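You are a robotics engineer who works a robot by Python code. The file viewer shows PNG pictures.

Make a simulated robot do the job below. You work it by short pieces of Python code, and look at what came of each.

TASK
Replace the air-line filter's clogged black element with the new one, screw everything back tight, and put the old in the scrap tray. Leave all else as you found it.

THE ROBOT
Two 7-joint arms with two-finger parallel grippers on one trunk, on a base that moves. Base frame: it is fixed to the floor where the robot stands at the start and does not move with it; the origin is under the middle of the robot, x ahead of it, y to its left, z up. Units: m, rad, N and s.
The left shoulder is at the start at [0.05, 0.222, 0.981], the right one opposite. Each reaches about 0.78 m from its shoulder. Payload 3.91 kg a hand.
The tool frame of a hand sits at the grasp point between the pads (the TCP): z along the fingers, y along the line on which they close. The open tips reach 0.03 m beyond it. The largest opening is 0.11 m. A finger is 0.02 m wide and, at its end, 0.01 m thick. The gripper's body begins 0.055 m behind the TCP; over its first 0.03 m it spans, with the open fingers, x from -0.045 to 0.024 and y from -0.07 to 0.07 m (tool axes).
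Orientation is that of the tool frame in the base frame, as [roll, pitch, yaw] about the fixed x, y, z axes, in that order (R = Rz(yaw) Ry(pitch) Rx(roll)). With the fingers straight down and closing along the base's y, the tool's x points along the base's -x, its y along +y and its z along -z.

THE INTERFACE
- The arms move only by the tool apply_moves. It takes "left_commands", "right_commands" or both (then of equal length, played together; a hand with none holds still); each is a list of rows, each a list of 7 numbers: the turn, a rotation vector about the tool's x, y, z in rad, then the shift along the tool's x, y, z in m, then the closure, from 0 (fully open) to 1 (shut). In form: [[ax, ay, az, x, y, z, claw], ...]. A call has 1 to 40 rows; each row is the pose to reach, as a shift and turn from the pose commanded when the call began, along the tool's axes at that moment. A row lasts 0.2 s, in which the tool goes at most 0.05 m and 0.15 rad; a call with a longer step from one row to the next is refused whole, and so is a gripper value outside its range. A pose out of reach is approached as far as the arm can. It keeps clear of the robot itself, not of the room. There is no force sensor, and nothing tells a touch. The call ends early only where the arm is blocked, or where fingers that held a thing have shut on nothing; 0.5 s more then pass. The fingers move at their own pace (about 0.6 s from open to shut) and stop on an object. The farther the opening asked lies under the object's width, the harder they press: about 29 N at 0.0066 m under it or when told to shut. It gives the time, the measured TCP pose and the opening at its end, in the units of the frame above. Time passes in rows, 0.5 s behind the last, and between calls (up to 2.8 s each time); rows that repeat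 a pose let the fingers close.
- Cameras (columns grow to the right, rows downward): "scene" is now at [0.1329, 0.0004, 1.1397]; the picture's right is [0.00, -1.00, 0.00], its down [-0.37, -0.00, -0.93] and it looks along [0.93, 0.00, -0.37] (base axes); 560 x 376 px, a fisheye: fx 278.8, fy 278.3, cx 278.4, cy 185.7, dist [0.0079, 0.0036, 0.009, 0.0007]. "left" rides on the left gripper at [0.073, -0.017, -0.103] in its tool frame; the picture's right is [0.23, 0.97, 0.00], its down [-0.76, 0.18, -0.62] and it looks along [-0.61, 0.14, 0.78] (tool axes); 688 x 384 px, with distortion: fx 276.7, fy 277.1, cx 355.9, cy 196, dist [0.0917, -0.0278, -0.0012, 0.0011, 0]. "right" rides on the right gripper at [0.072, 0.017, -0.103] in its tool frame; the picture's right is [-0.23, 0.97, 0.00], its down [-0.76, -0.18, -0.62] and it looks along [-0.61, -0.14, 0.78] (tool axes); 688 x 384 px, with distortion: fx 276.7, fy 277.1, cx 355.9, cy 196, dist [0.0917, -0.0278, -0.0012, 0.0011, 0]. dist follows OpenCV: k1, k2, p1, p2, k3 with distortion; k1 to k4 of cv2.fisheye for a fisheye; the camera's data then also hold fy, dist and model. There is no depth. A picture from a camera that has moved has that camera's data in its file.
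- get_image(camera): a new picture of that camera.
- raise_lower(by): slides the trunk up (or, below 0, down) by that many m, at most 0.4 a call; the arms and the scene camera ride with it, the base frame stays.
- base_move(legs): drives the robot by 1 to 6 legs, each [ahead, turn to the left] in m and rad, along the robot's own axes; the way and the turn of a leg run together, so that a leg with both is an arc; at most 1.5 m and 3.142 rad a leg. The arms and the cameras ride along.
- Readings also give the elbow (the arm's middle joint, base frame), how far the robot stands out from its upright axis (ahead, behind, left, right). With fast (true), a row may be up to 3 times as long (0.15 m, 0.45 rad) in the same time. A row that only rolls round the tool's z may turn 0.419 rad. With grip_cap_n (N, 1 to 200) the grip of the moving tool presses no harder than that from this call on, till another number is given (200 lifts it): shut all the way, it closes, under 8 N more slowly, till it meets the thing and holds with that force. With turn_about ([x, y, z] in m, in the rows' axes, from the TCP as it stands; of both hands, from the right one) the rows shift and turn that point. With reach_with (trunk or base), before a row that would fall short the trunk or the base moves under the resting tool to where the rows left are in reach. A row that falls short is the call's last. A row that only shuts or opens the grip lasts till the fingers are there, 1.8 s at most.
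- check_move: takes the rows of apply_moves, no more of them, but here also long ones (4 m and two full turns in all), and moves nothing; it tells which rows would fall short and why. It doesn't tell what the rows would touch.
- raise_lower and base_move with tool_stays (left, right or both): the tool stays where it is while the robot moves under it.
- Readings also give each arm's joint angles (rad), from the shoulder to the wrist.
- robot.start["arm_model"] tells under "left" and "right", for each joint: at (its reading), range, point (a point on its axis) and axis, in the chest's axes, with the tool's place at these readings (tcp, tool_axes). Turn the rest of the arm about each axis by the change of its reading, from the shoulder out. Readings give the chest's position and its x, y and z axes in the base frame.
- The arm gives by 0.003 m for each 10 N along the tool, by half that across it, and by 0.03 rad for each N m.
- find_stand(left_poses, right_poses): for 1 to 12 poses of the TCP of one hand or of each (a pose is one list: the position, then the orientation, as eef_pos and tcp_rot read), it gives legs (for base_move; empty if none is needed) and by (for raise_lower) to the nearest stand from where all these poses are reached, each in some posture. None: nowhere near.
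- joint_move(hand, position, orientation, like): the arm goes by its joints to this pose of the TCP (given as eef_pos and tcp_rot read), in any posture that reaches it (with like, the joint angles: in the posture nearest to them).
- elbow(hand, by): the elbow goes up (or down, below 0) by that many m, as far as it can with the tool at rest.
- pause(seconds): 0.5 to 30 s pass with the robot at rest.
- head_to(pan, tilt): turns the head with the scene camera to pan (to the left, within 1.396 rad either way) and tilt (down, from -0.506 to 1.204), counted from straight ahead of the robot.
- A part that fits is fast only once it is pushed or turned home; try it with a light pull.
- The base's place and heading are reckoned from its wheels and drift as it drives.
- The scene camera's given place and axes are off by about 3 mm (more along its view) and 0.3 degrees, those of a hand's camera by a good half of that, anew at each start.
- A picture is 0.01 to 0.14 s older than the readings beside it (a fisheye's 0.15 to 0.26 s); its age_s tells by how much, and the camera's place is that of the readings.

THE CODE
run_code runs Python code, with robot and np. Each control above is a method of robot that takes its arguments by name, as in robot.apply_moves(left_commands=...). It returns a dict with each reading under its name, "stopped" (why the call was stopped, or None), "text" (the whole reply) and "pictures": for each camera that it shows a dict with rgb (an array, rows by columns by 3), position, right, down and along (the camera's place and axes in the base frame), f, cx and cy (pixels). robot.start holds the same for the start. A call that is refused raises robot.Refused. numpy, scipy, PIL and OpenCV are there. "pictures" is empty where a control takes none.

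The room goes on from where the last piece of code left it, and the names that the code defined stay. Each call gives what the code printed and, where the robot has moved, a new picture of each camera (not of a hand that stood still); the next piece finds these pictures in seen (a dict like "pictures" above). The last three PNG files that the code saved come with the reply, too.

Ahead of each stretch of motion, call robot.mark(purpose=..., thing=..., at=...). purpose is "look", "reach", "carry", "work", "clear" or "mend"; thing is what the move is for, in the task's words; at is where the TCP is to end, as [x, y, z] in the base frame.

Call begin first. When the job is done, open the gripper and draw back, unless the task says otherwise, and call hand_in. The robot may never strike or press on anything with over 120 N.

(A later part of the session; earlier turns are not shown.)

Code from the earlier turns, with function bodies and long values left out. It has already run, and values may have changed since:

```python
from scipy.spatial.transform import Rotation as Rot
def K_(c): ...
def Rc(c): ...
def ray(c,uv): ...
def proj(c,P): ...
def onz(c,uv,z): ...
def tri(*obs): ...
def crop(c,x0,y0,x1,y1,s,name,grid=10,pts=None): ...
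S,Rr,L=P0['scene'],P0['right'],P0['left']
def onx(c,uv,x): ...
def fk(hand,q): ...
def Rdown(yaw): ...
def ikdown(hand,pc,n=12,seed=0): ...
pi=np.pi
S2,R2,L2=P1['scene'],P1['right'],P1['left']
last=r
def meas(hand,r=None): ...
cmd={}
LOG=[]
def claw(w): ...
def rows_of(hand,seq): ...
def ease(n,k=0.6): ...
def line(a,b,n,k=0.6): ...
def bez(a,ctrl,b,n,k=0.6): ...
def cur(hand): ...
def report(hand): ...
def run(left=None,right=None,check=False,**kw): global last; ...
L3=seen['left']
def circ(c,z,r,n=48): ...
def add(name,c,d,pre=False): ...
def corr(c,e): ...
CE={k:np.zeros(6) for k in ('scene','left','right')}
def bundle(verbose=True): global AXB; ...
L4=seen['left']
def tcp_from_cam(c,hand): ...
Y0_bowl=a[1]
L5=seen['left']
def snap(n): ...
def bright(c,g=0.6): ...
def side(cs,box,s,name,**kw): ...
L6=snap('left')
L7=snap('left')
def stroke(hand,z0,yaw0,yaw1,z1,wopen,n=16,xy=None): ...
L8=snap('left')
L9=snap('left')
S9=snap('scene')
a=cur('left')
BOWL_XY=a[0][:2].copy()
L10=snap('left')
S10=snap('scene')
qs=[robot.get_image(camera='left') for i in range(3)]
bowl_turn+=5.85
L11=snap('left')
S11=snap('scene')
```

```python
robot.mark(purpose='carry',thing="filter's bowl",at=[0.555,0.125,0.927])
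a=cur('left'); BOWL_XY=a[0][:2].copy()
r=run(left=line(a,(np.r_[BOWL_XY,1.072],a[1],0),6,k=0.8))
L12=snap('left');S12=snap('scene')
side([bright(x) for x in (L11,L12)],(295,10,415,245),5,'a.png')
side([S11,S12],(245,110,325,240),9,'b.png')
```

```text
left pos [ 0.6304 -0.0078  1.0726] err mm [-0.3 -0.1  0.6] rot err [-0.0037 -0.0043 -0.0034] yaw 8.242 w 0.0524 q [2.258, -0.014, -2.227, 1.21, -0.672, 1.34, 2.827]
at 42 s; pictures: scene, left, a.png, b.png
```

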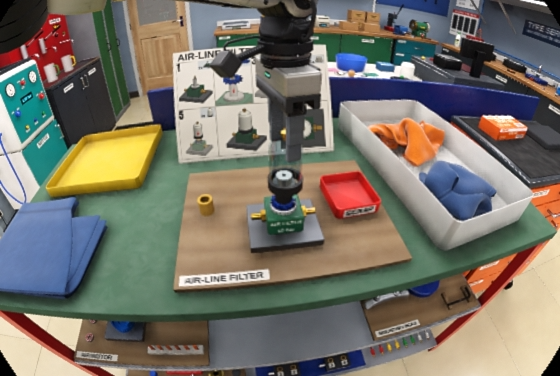

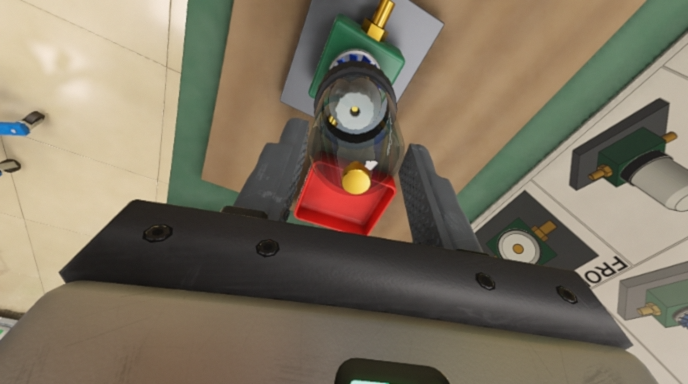

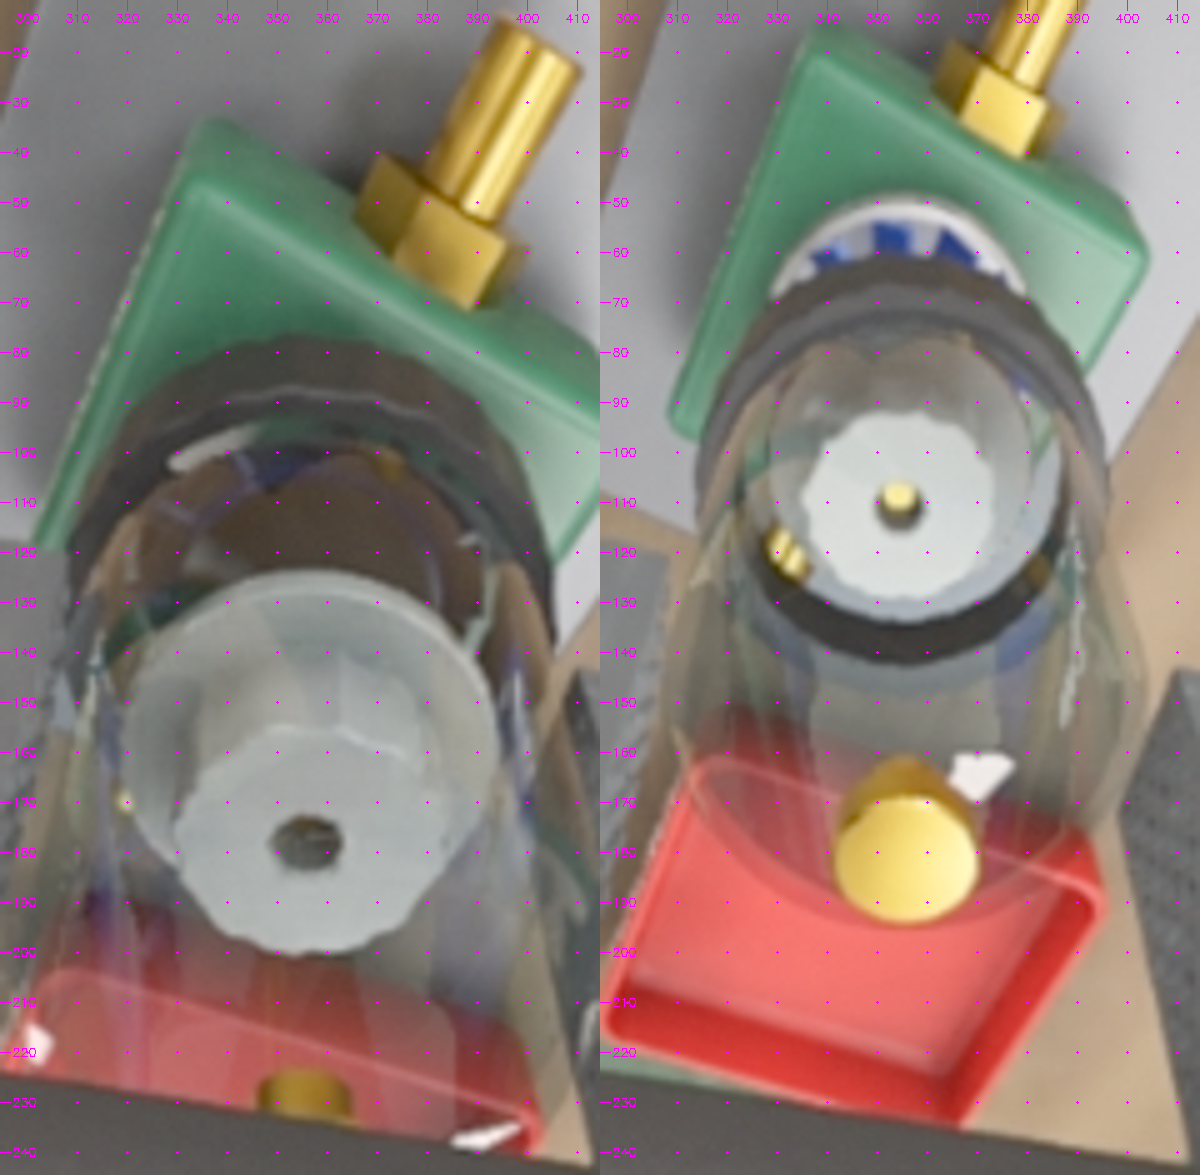

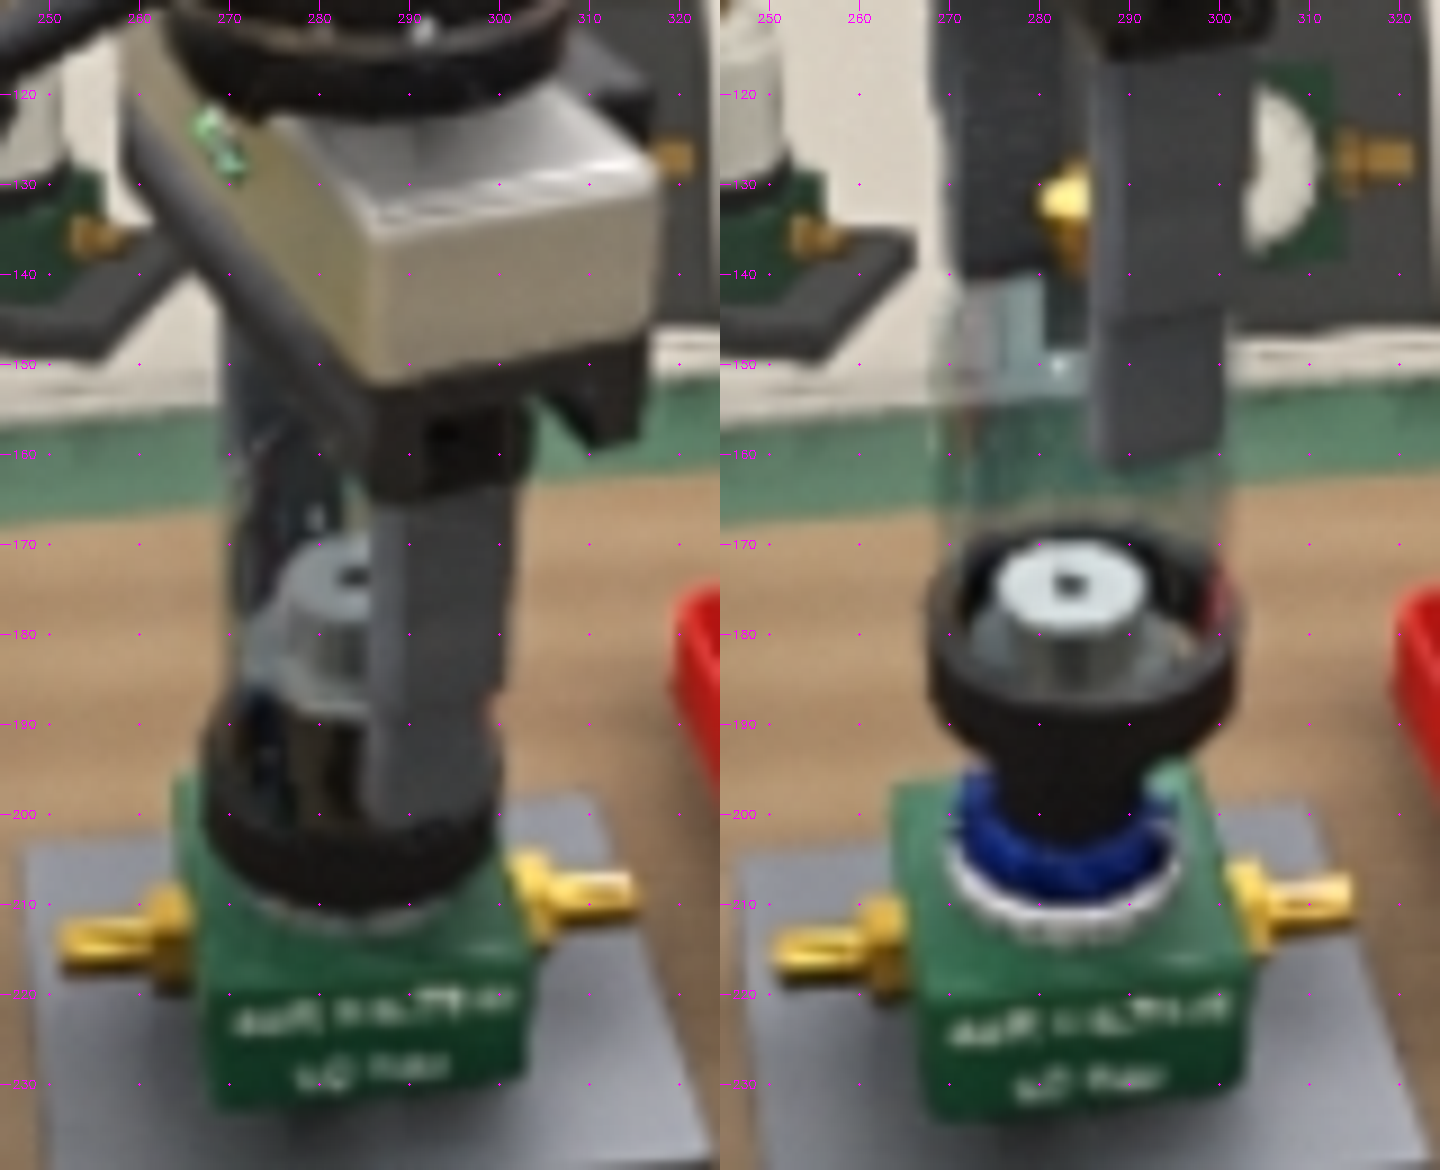

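```python
L12b=snap('left');S12b=snap('scene')
# camera mount in the tool frame, averaged over all pictures
def mount(hand,pairs):
    ts=[];Rs=[]
    for c,r_ in pairs:
        p,R=meas(hand,r_); ts.append(R.T@(np.array(c['position'])-p)); Rs.append(Rc(c)@R)
    print(np.array(ts))
    return np.mean(ts,0),Rot.from_matrix(np.array(Rs)).mean().as_matrix()
tL,RL=mount('left',[(L,robot.start),(L3,LOG[0]),(L4,LOG[1]),(L5,LOG[2]),(L6,LOG[3]),(L7,LOG[4]),(L8,LOG[5]),(L9,LOG[6]),(L11,LOG[8]),(L12,LOG[9])])
print(tL,RL)
MOUNT={'left':(tL,RL)}
def toolcam(c,hand):
    d=dict(c); t,R=MOUNT[hand]; d['position']=t; d['right'],d['down'],d['along']=R; return d
def posecam(c,hand,p,yaw):
    d=dict(c); t,R=MOUNT[hand]; Rt=Rdown(yaw); d['position']=np.array(p)+Rt@t; d['right'],d['down'],d['along']=R@Rt.T; return d
tc=toolcam(L12b,'left')
print('drain top in tool',onx(tc,(355.7,181.3),0), 'drain foot now', onx(tc,(355.7,161),0.004),'drain foot before',onx(tc,(355.7,221.5),0.004))
crop(bright(L12b,.7),255,40,465,250,6,'a.png')
crop(bright(S12b,.8),240,105,330,255,8,'b.png')
```

```text
[[ 0.074  -0.0161 -0.1041]
 [ 0.0737 -0.0162 -0.1019]
 [ 0.0726 -0.0165 -0.103 ]
 [ 0.0733 -0.0183 -0.1036]
 [ 0.0732 -0.0177 -0.1036]
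 [ 0.074  -0.0174 -0.1022]
 [ 0.074  -0.0177 -0.1021]
 [ 0.0738 -0.0177 -0.1021]
 [ 0.0739 -0.0169 -0.1026]
 [ 0.0726 -0.016  -0.102 ]]
[ 0.0735 -0.0171 -0.1027] [[ 0.2272  0.9739  0.0004]
 [-0.7612  0.1778 -0.6237]
 [-0.6074  0.1414  0.7817]]
drain top in tool [ 0.     -0.0001  0.0029] drain foot now [ 0.004  -0.001   0.0142] drain foot before [ 0.004  -0.001  -0.0284]
at 42 s; pictures: a.png, b.png
```

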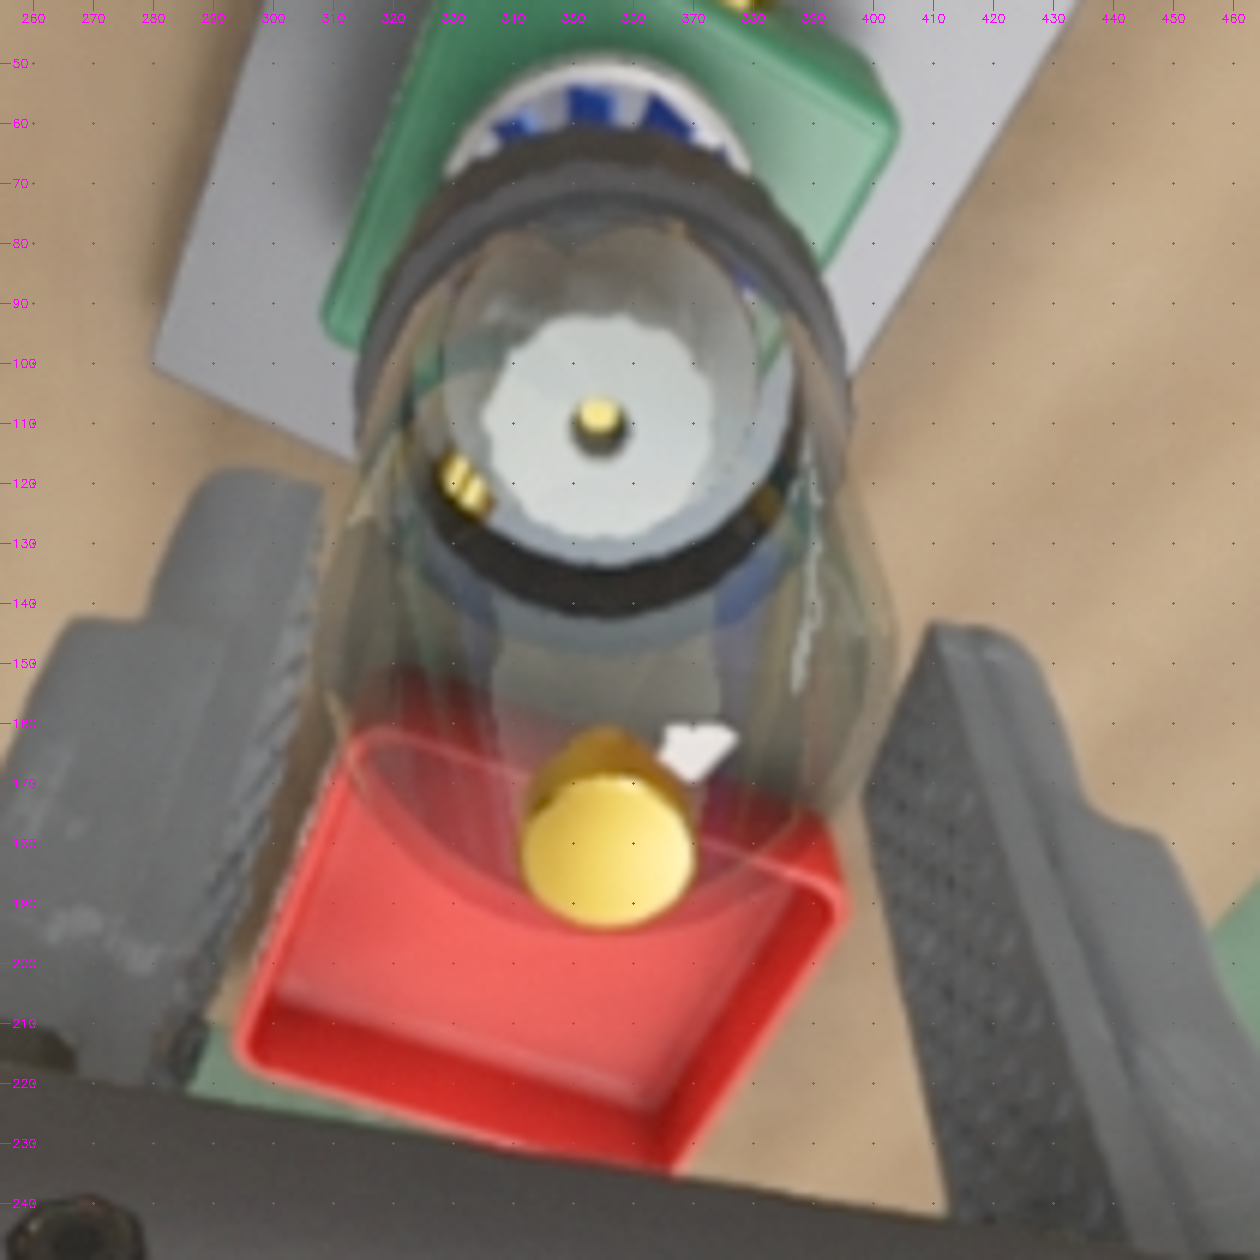

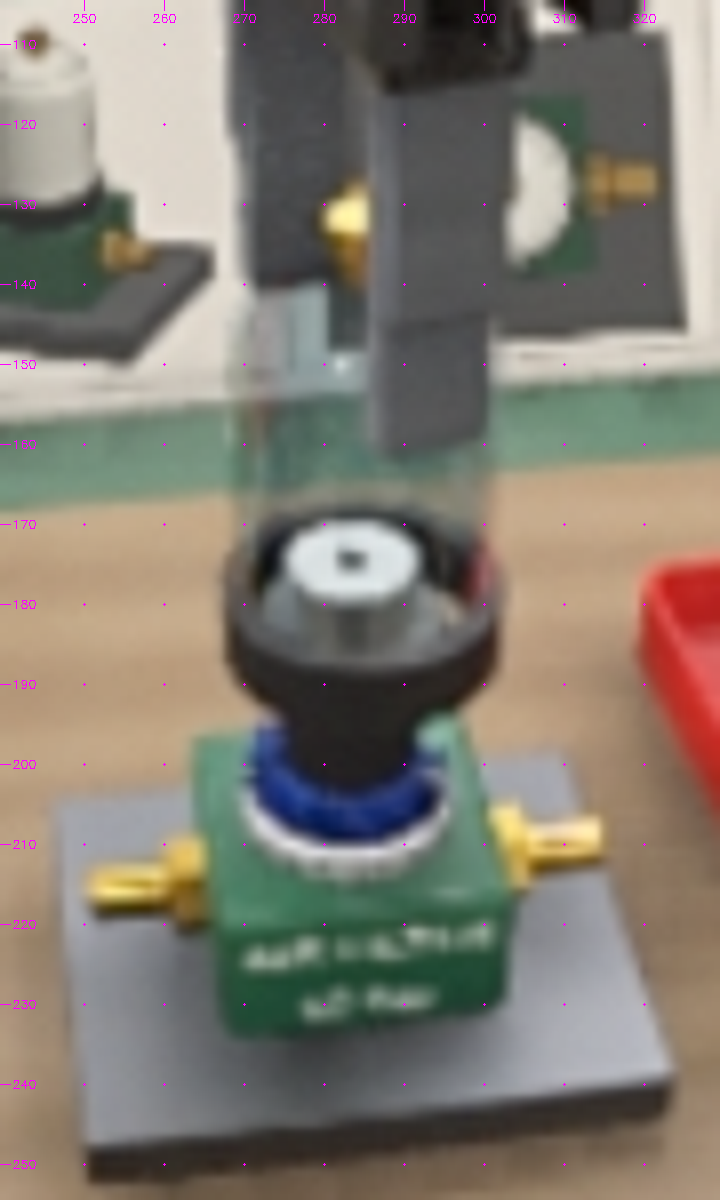

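```python
S2c=corr(S2,CE['scene'])
print('collar bottom seated',onx(S2c,(283.7,214.8),0.6317-0.028))
print('drain seated',onx(S2c,(284.3,156),0.6317),'now',onx(S2c,(284,131.5),0.631))
print('plate bottom FL',onx(S2c,(251.3,251),0.5693),'top',onx(S2c,(250.5,246),0.5693))
print('plate bottom FR',onx(S2c,(323,242.5),0.5878))
Sc=corr(S,CE['scene']); print('S0 plate bottom FL',onx(Sc,(253.8,231.5),0.5699),onx(Sc,(253,224.5),0.5699))
print('new bottom',onx(S2c,(205.5,216),0.6705-0.0135))
BOWL_REST=np.array([0.56,0.122])
a=cur('left')
seqL=bez(a,[np.r_[a[0][:2]+[-.002,.002],1.14],np.r_[a[0][:2],1.125],np.r_[BOWL_REST,1.15],np.r_[BOWL_REST,1.08]],(np.r_[BOWL_REST,0.974],8.0,0),22,k=0.85)
for s in seqL: print(s[0], 'bottom %.3f dist %.3f'%(s[0][2]-0.098,np.linalg.norm(s[0][:2]-[0.629,-0.006])))
seqR=line(cur('right'),(np.array([0.58,-0.16,1.18]),pi-2.7,0.08),22,k=0.3)
run(left=seqL,right=seqR,check=True)
```

```text
collar bottom seated [ 0.6037 -0.0089  0.929 ]
drain seated [ 0.6317 -0.0088  1.0281] now [ 0.631  -0.0077  1.071 ]
plate bottom FL [0.5693 0.0469 0.8731] top [0.5693 0.0473 0.8872]
plate bottom FR [ 0.5878 -0.0801  0.8738]
S0 plate bottom FL [0.5699 0.0469 0.8734] [0.5699 0.0478 0.8882]
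new bottom [0.657  0.1463 0.8694]
[ 0.6306 -0.0076  1.0753] bottom 0.977 dist 0.002
[ 0.6304 -0.0074  1.081 ] bottom 0.983 dist 0.002
[ 0.6301 -0.007   1.0893] bottom 0.991 dist 0.001
[ 0.6293 -0.0058  1.0997] bottom 1.002 dist 0.000
[ 0.6271 -0.0017  1.1114] bottom 1.013 dist 0.005
[0.6218 0.008  1.1206] bottom 1.023 dist 0.016
[0.6144 0.0217 1.1249] bottom 1.027 dist 0.031
[0.606  0.0372 1.1254] bottom 1.027 dist 0.049
[0.5972 0.0535 1.1228] bottom 1.025 dist 0.067
[0.5884 0.0697 1.1171] bottom 1.019 dist 0.086
[0.5801 0.0851 1.1079] bottom 1.010 dist 0.103
[0.573  0.0982 1.095 ] bottom 0.997 dist 0.118
[0.5676 0.1081 1.0793] bottom 0.981 dist 0.130
[0.5641 0.1145 1.0622] bottom 0.964 dist 0.137
[0.562  0.1184 1.0451] bottom 0.947 dist 0.141
[0.5609 0.1204 1.029 ] bottom 0.931 dist 0.144
[0.5603 0.1214 1.0145] bottom 0.916 dist 0.145
[0.5601 0.1218 1.0018] bottom 0.904 dist 0.145
[0.56   0.122  0.9913] bottom 0.893 dist 0.145
[0.56   0.122  0.9831] bottom 0.885 dist 0.145
[0.56   0.122  0.9773] bottom 0.879 dist 0.145
[0.56  0.122 0.974] bottom 0.876 dist 0.145
every row is in reach
at 42 s; pictures: scene
```

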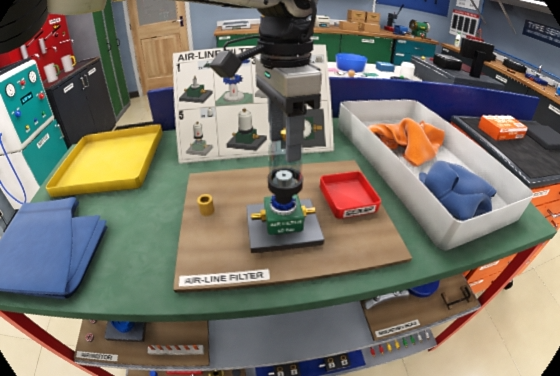

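```python
robot.mark(purpose='carry',thing="filter's bowl",at=[0.56,0.122,0.971])
seqL=bez(a,[np.r_[a[0][:2]+[-.002,.002],1.14],np.r_[a[0][:2],1.13],np.r_[BOWL_REST,1.15],np.r_[BOWL_REST,1.08]],(np.r_[BOWL_REST,0.9705],8.0,0),22,k=0.85)
r=run(left=seqL,right=seqR)
L13=snap('left');S13=snap('scene');R13=snap('right')
side([bright(x,.8) for x in (L12,L13)],(295,10,415,245),5,'a.png')
crop(S13,170,150,330,270,8,'b.png')
```

```text
left pos [0.559  0.1221 0.973 ] err mm [-1.   0.1  2.5] rot err [-0.0032  0.0011  0.0092] yaw 8.000 w 0.0524 q [2.318, 0.389, -2.403, 1.888, -0.955, 0.991, 2.735]
right pos [ 0.579  -0.1595  1.1799] err mm [-1.   0.5 -0.1] rot err [ 0.0037  0.0006 -0.0026] yaw 0.442 w 0.0814 q [2.519, 0.503, -2.159, 1.513, -0.777, 1.613, 0.34]
at 47 s; pictures: scene, right, left, a.png, b.png
```

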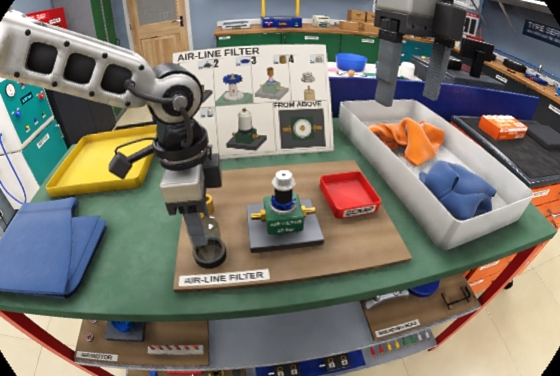

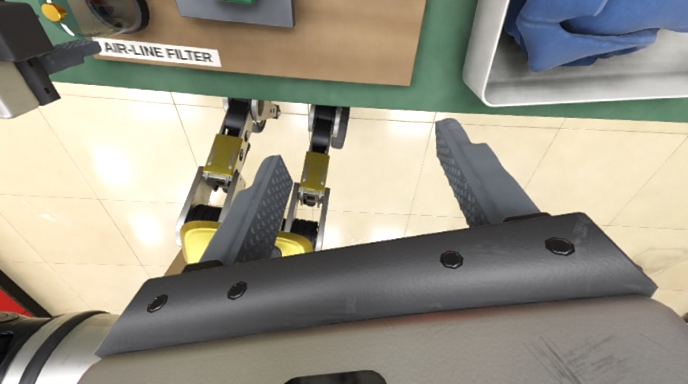

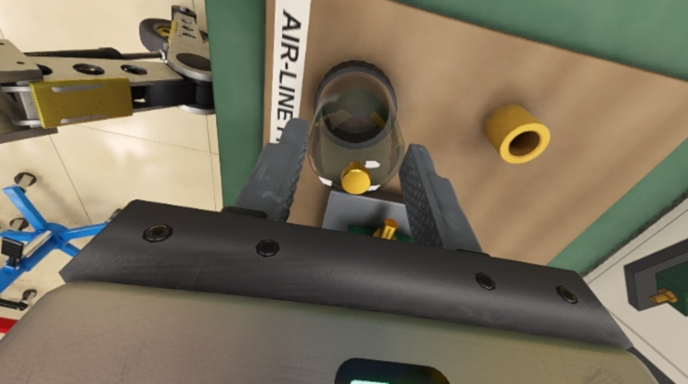

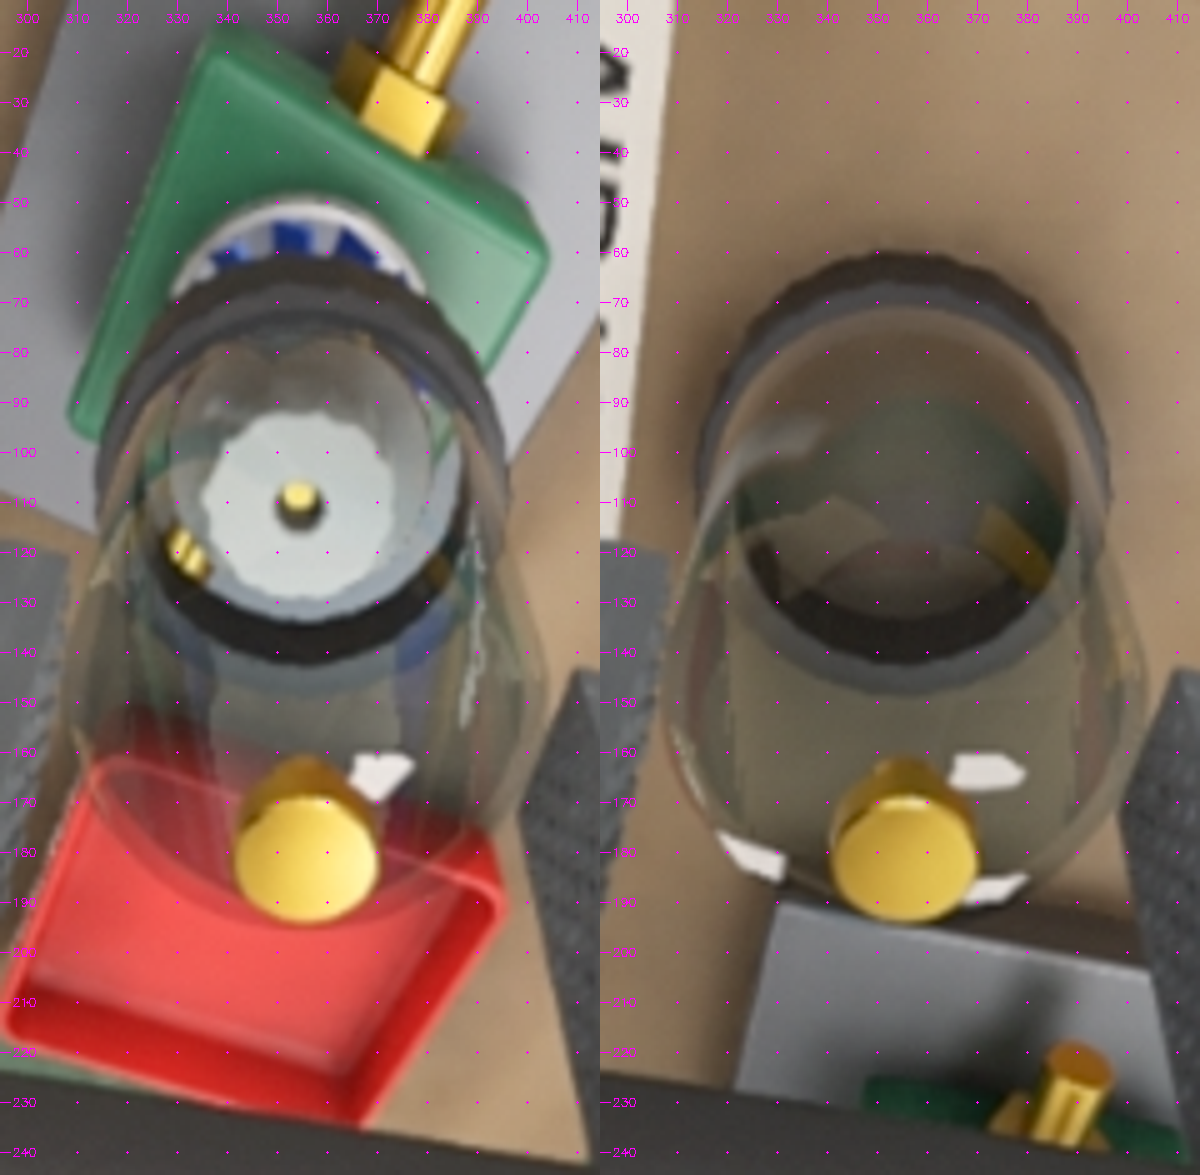

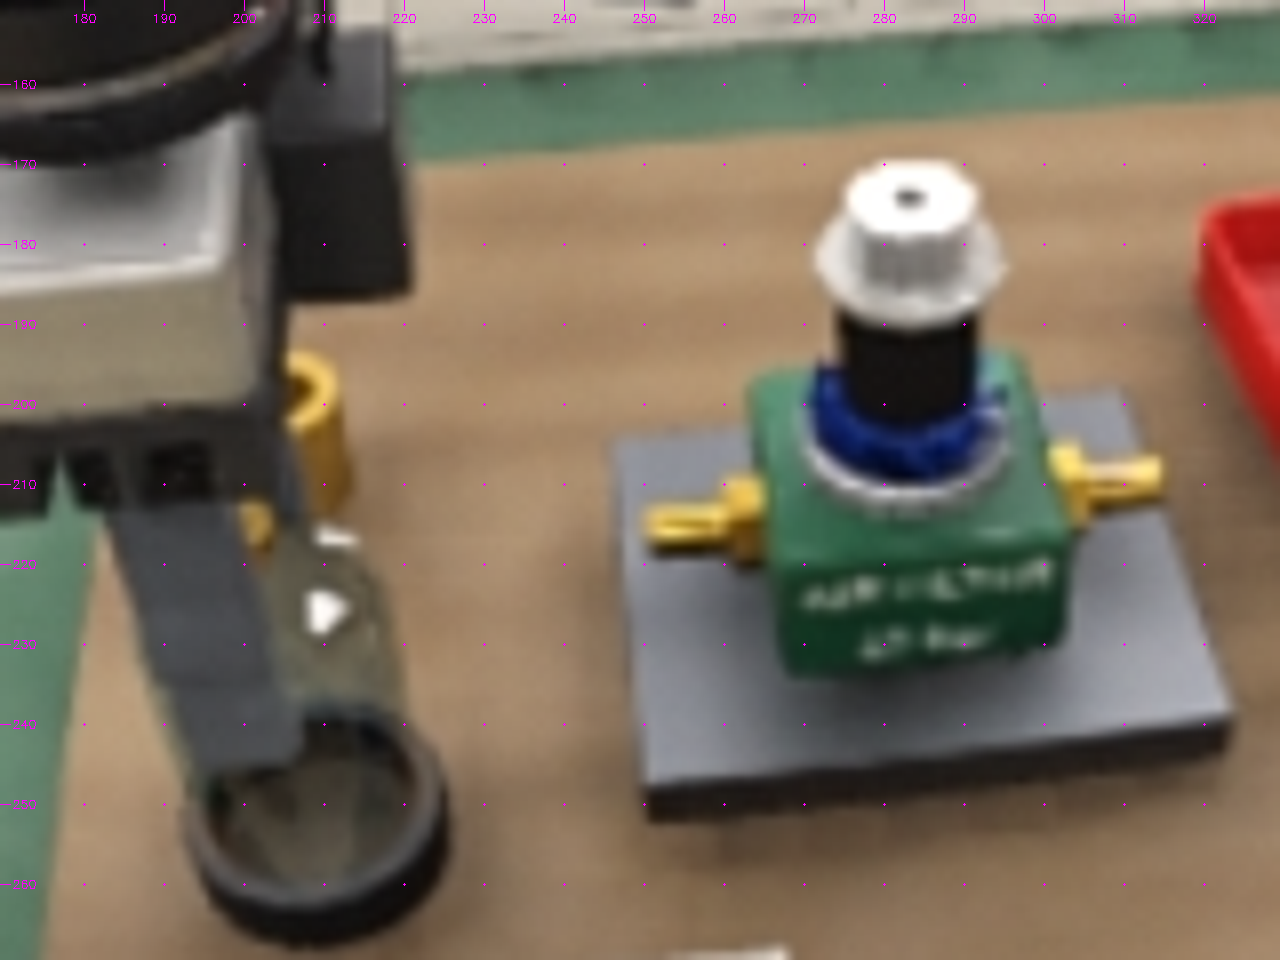

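```python
robot.mark(purpose='clear',thing="filter's bowl",at=[0.56,0.122,1.02])
a=cur('left')
r=run(left=[(a[0]+[0,0,.001],a[1],0.075)]+line((a[0]+[0,0,.001],a[1],0.075),(np.r_[BOWL_REST,1.02],a[1],0.075),3,k=0.5))
robot.mark(purpose='reach',thing="element's retaining knob",at=[0.628,-0.0065,1.013])
a=cur('left')
seqL=bez(a,[[0.59,0.17,1.05]],(np.array([0.655,0.215,1.03]),a[1]-0.1,0.06),9,k=0.8)
a=cur('right')
seqR=bez(a,[[0.62,-0.03,1.15]],(np.array([0.628,-0.0065,1.045]),-1.93,0.05),19,k=0.3)
r=run(left=seqL,right=seqR)
L14=snap('left');S14=snap('scene');R14=snap('right')
crop(R14,280,20,440,200,7,'a.png')
crop(S14,170,120,330,270,8,'b.png')
```

```text
left pos [0.559  0.1223 1.0227] err mm [-1.   0.3  2.7] rot err [0.0008 0.0017 0.0022] yaw 8.000 w 0.075 q [2.402, 0.421, -2.346, 1.855, -0.878, 1.121, 2.684]
left pos [0.6536 0.2144 1.0323] err mm [-1.4 -0.6  2.3] rot err [-0.004  -0.0008 -0.0008] yaw 7.900 w 0.0591 q [2.171, 0.592, -2.211, 1.459, -1.044, 1.381, 2.272]
right pos [ 0.6261 -0.0055  1.044 ] err mm [-1.9  1.  -1. ] rot err [-0.001   0.0031 -0.002 ] yaw -1.930 w 0.0514 q [2.285, -0.014, -2.332, 1.297, -0.607, 1.236, 2.77]
at 52 s; pictures: scene, right, left, a.png, b.png
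```

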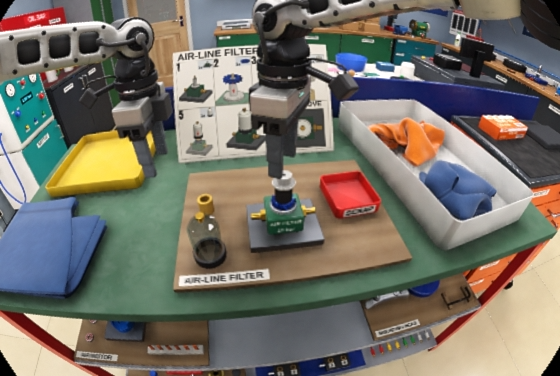

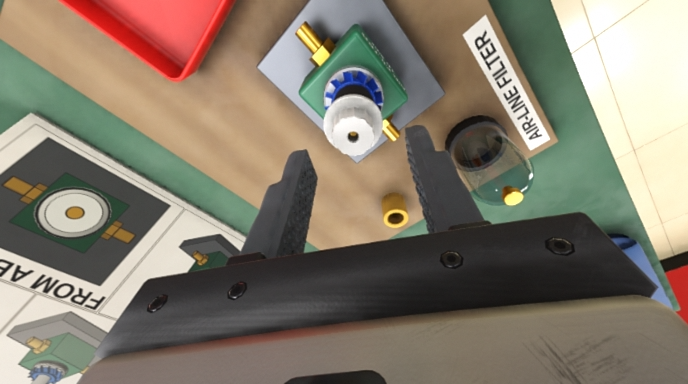

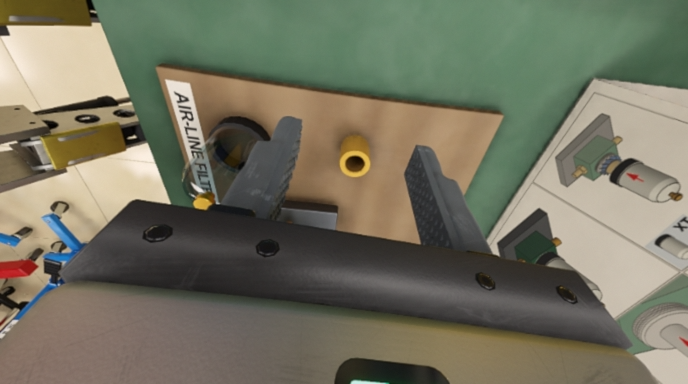

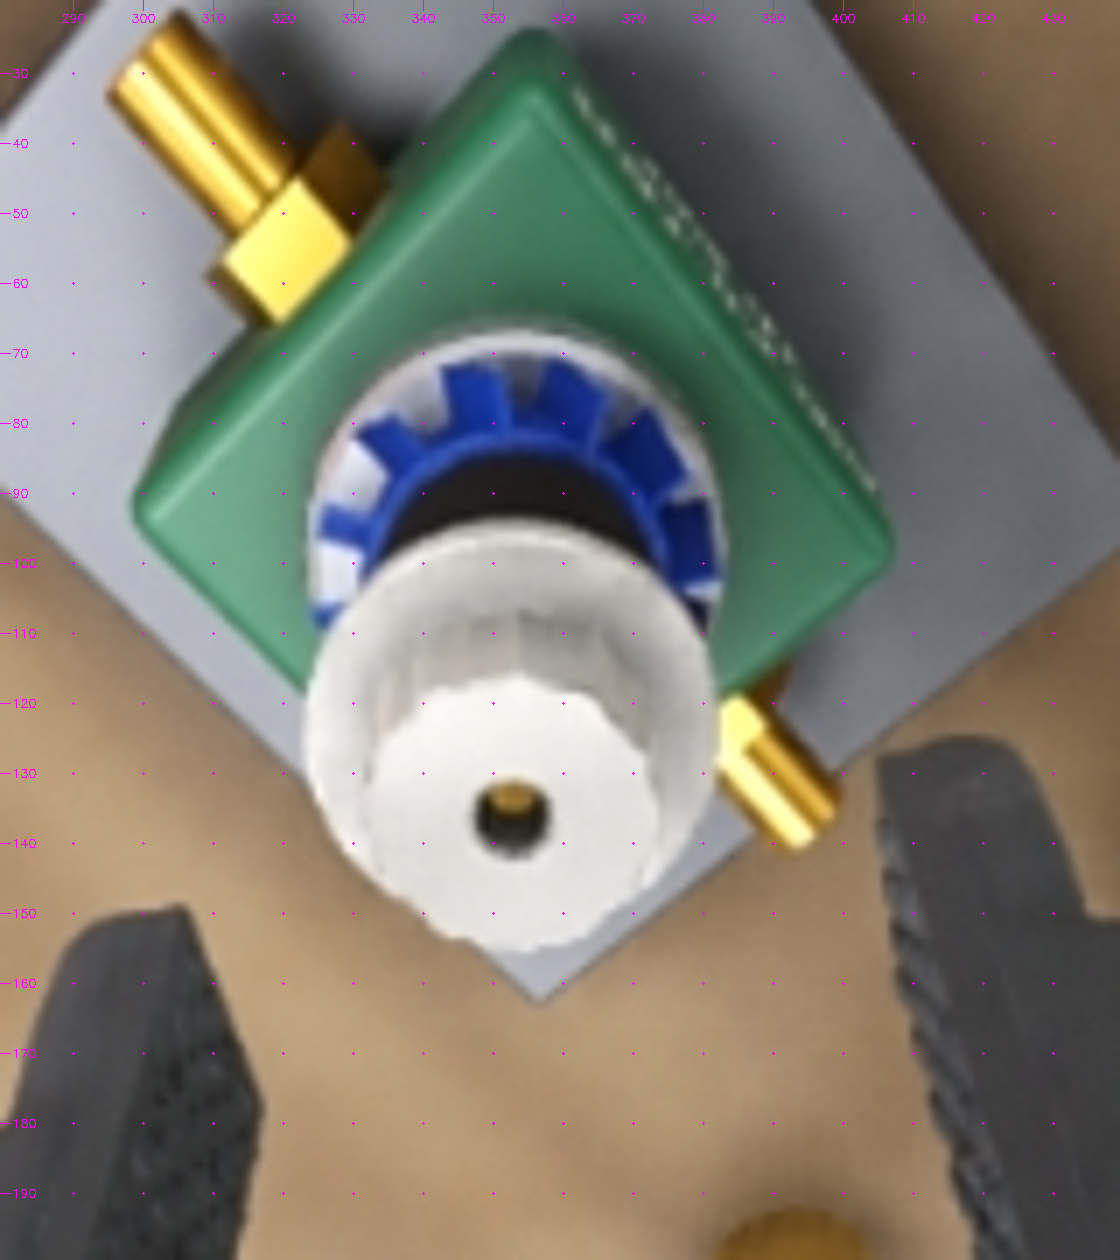

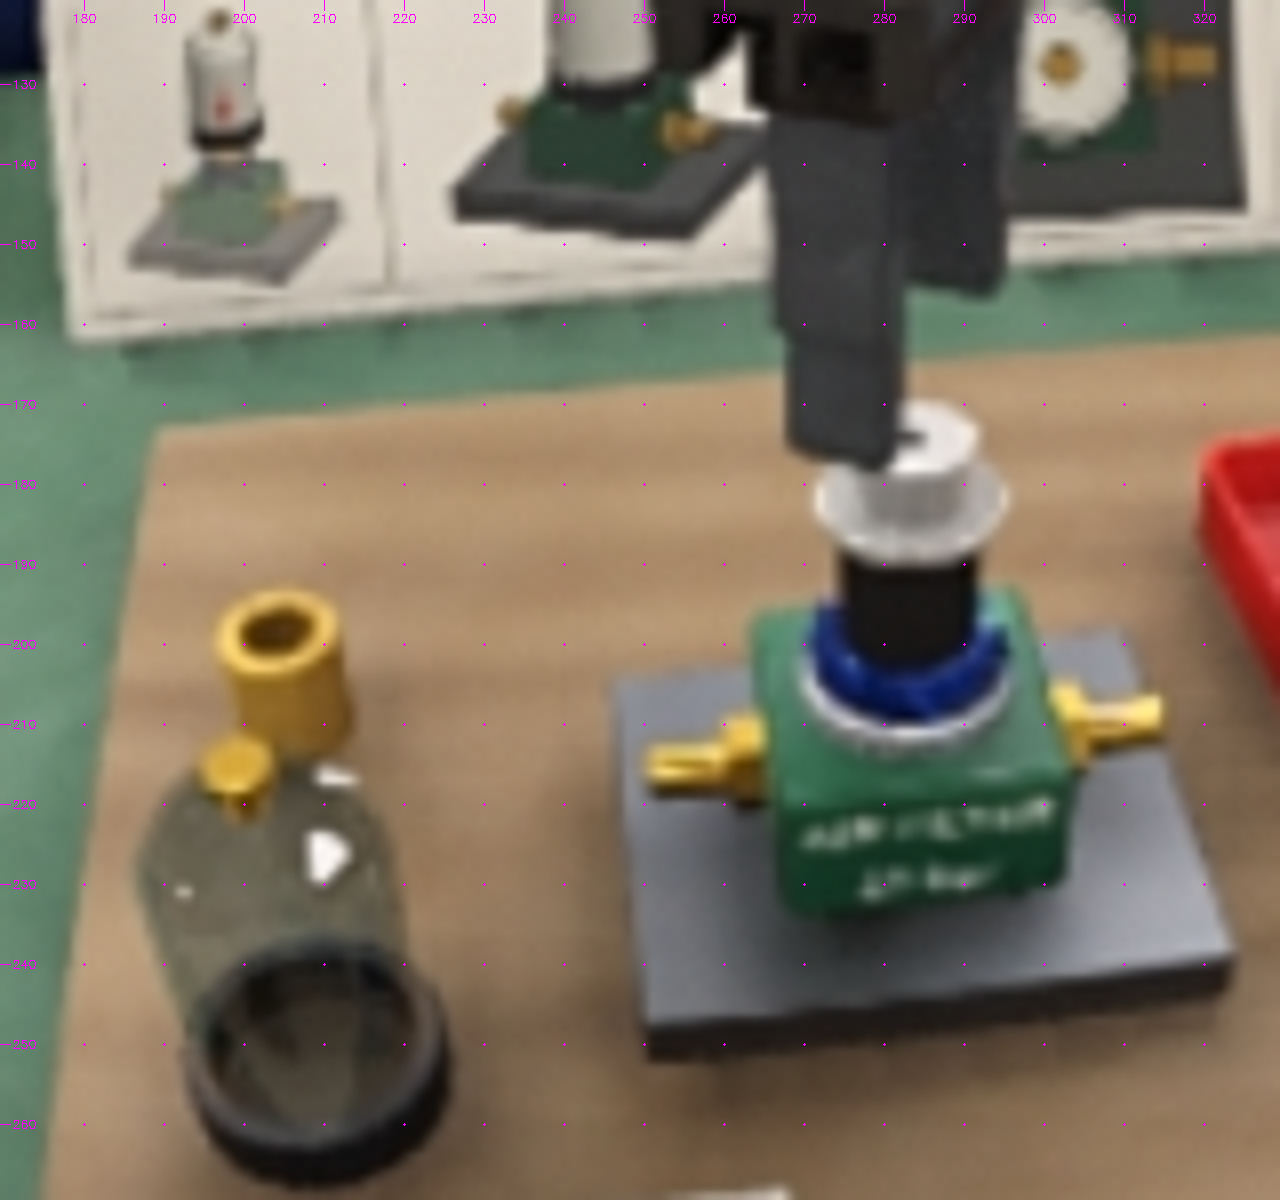

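```python
tR,RR=mount('right',[(Rr,robot.start),(R13,LOG[10]),(R14,LOG[12])]); MOUNT['right']=(tR,RR); print(tR,RR)
tcl=toolcam(L12b,'left'); tcr=toolcam(R14,'right')
print('left tips',[onz(tcl,uv,0.03) for uv in [(410,143),(398.3,172.5),(308.3,120.5)]])
print('right tips',[onz(tcr,uv,0.03) for uv in [(306,148.5),(317,177.5),(404.8,127.5)]])
print('left: knob while on thread',onz(tcl,(356,196),-0.0103),onz(tcl,(356.2,193.2),-0.0085))
print('right: knob',onz(tcr,(352.8,136.5),1.045-0.9953))
def fitcirc(c,uvs,z):
    P=np.array([onz(c,uv,z)[:2] for uv in uvs]); A=np.c_[2*P,np.ones(len(P))]; s=np.linalg.lstsq(A,(P**2).sum(1),rcond=None)[0]
    return s[:2],np.sqrt(s[2]+s[:2]@s[:2])
print('boss',fitcirc(tcr,[(323.3,99),(353,66.7),(383.3,98),(331,77.5),(376,78)],1.045-0.937))
def FK(hand,r_=None): return fk(hand,(r_ or last)[hand+'_joint angles'])[0]+[0.1485,-0.0003,1.1314]
for r_ in LOG[8:]: print(FK('left',r_),r_['left_eef_pos'],FK('right',r_),r_['right_eef_pos'],r_['chest position'])
crop(R14,250,0,560,240,4,'a.png',grid=20)
```

```text
[[ 0.0736  0.0149 -0.1025]
 [ 0.073   0.017  -0.1024]
 [ 0.0726  0.0179 -0.1036]]
[ 0.0731  0.0166 -0.1028] [[-0.2273  0.9738 -0.0017]
 [-0.7613 -0.1788 -0.6232]
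 [-0.6072 -0.1404  0.782 ]]
left tips [array([0.0117, 0.0267, 0.03  ]), array([-0.0074,  0.0267,  0.03  ]), array([ 0.0119, -0.0272,  0.03  ])]
right tips [array([ 0.0078, -0.026 ,  0.03  ]), array([-0.0115, -0.0262,  0.03  ]), array([0.0076, 0.0271, 0.03  ])]
left: knob while on thread [ 0.0017 -0.0003 -0.0103] [ 0.0018 -0.0002 -0.0085]
right: knob [-0.0006 -0.0023  0.0497]
boss (array([ 0.0002, -0.0021]), np.float64(0.022586596785117267))
[ 0.6293 -0.0092  0.9959] [0.6307, -0.0088, 0.9971] [ 0.4738 -0.1026  1.3461] [0.4737, -0.1017, 1.3471] [0.1491, 0.0004, 1.1318]
[ 0.629  -0.0084  1.0713] [0.6304, -0.0078, 1.0726] [ 0.4738 -0.1026  1.3461] [0.474, -0.1019, 1.3469] [0.1493, 0.0003, 1.1318]
[0.5592 0.1207 0.9733] [0.559, 0.1221, 0.973] [ 0.5788 -0.1597  1.18  ] [0.579, -0.1595, 1.1799] [0.1489, 0.0004, 1.1313]
[0.5594 0.1215 1.0232] [0.559, 0.1223, 1.0227] [ 0.5784 -0.1593  1.1792] [0.579, -0.1602, 1.1782] [0.1491, 0.0003, 1.1313]
[0.6529 0.2142 1.0322] [0.6536, 0.2144, 1.0323] [ 0.6256 -0.0057  1.0459] [0.6261, -0.0055, 1.044] [0.1498, -0.0003, 1.1298]
at 52 s; pictures: a.png
```

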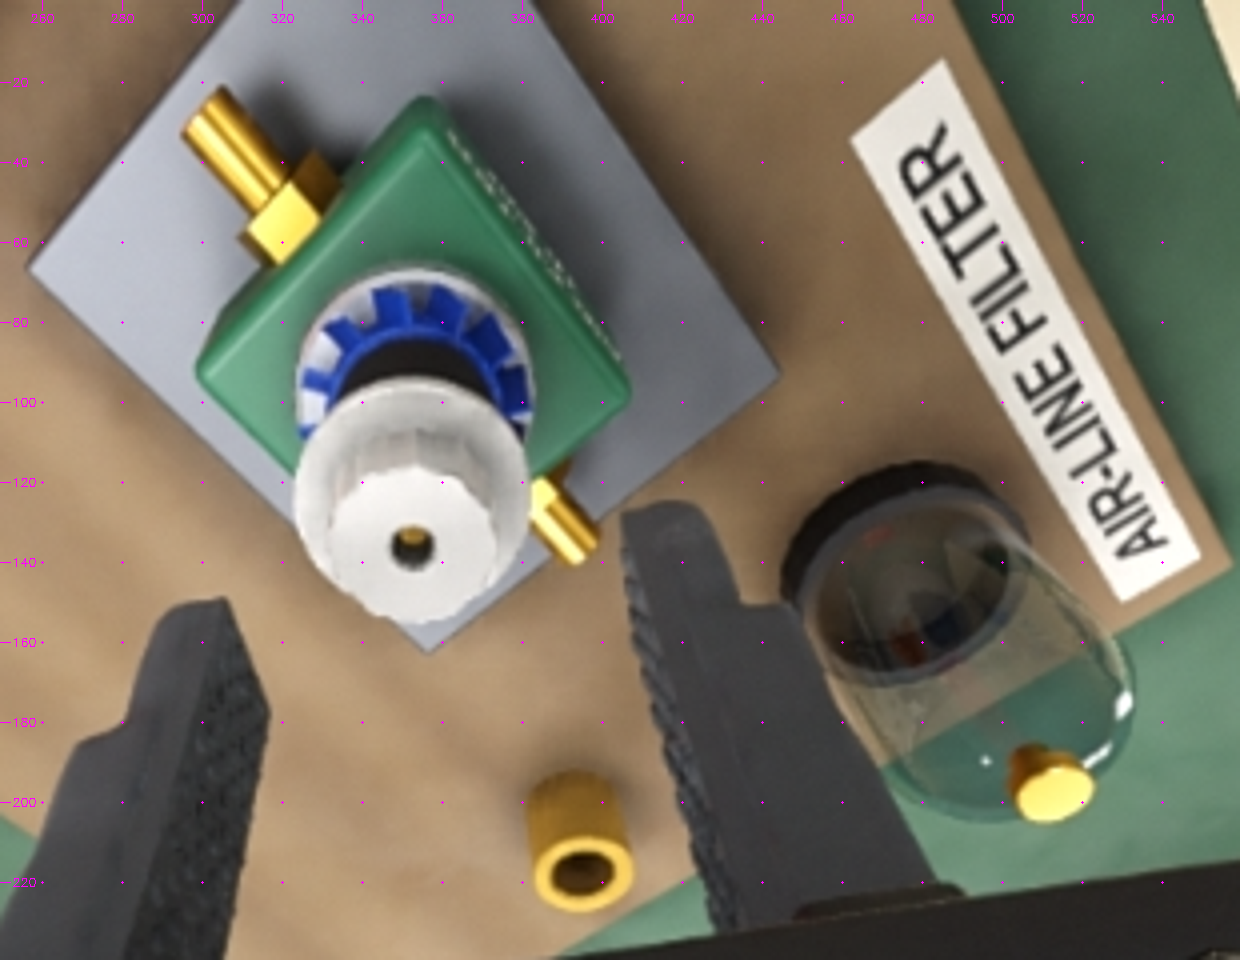

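```python
BIAS={'left':np.array([0.002,-0.0003,0]),'right':np.array([-0.0019,0.0005,0])}
for h in BIAS: MOUNT[h]=(MOUNT[h][0]-BIAS[h],MOUNT[h][1])
cmd['left']['p']=cmd['left']['p']+[-0.0012,-0.0003,0.0023]
a=cur('right'); KXY=np.array([0.6301,-0.0085]); b=(np.r_[KXY,1.014],a[1],0.042)
r=run(right=line(a,b,4)+[(b[0],b[1],0)])
R15=snap('right')
robot.mark(purpose='work',thing="element's retaining knob",at=[0.628,-0.007,1.014])
r=run(right=line(cur('right'),(b[0],b[1]+0.4,0),3,k=0.3))
R16=snap('right');S16=snap('scene')
side([R15,R16],(295,50,415,215),7,'a.png')
```

```text
right pos [ 0.6289 -0.0053  1.0125] err mm [-1.2  3.2 -1.5] rot err [-0.0002 -0.0006 -0.003 ] yaw -1.930 w 0.0249 q [2.234, -0.021, -2.36, 1.323, -0.637, 1.161, 2.782]
right pos [ 0.6285 -0.0052  1.0125] err mm [-1.6  3.3 -1.5] rot err [-0.0011  0.0016 -0.002 ] yaw -1.530 w 0.0249 q [2.197, 0.016, -2.288, 1.326, -0.726, 1.196, 2.431]
at 55 s; pictures: scene, right, a.png
```

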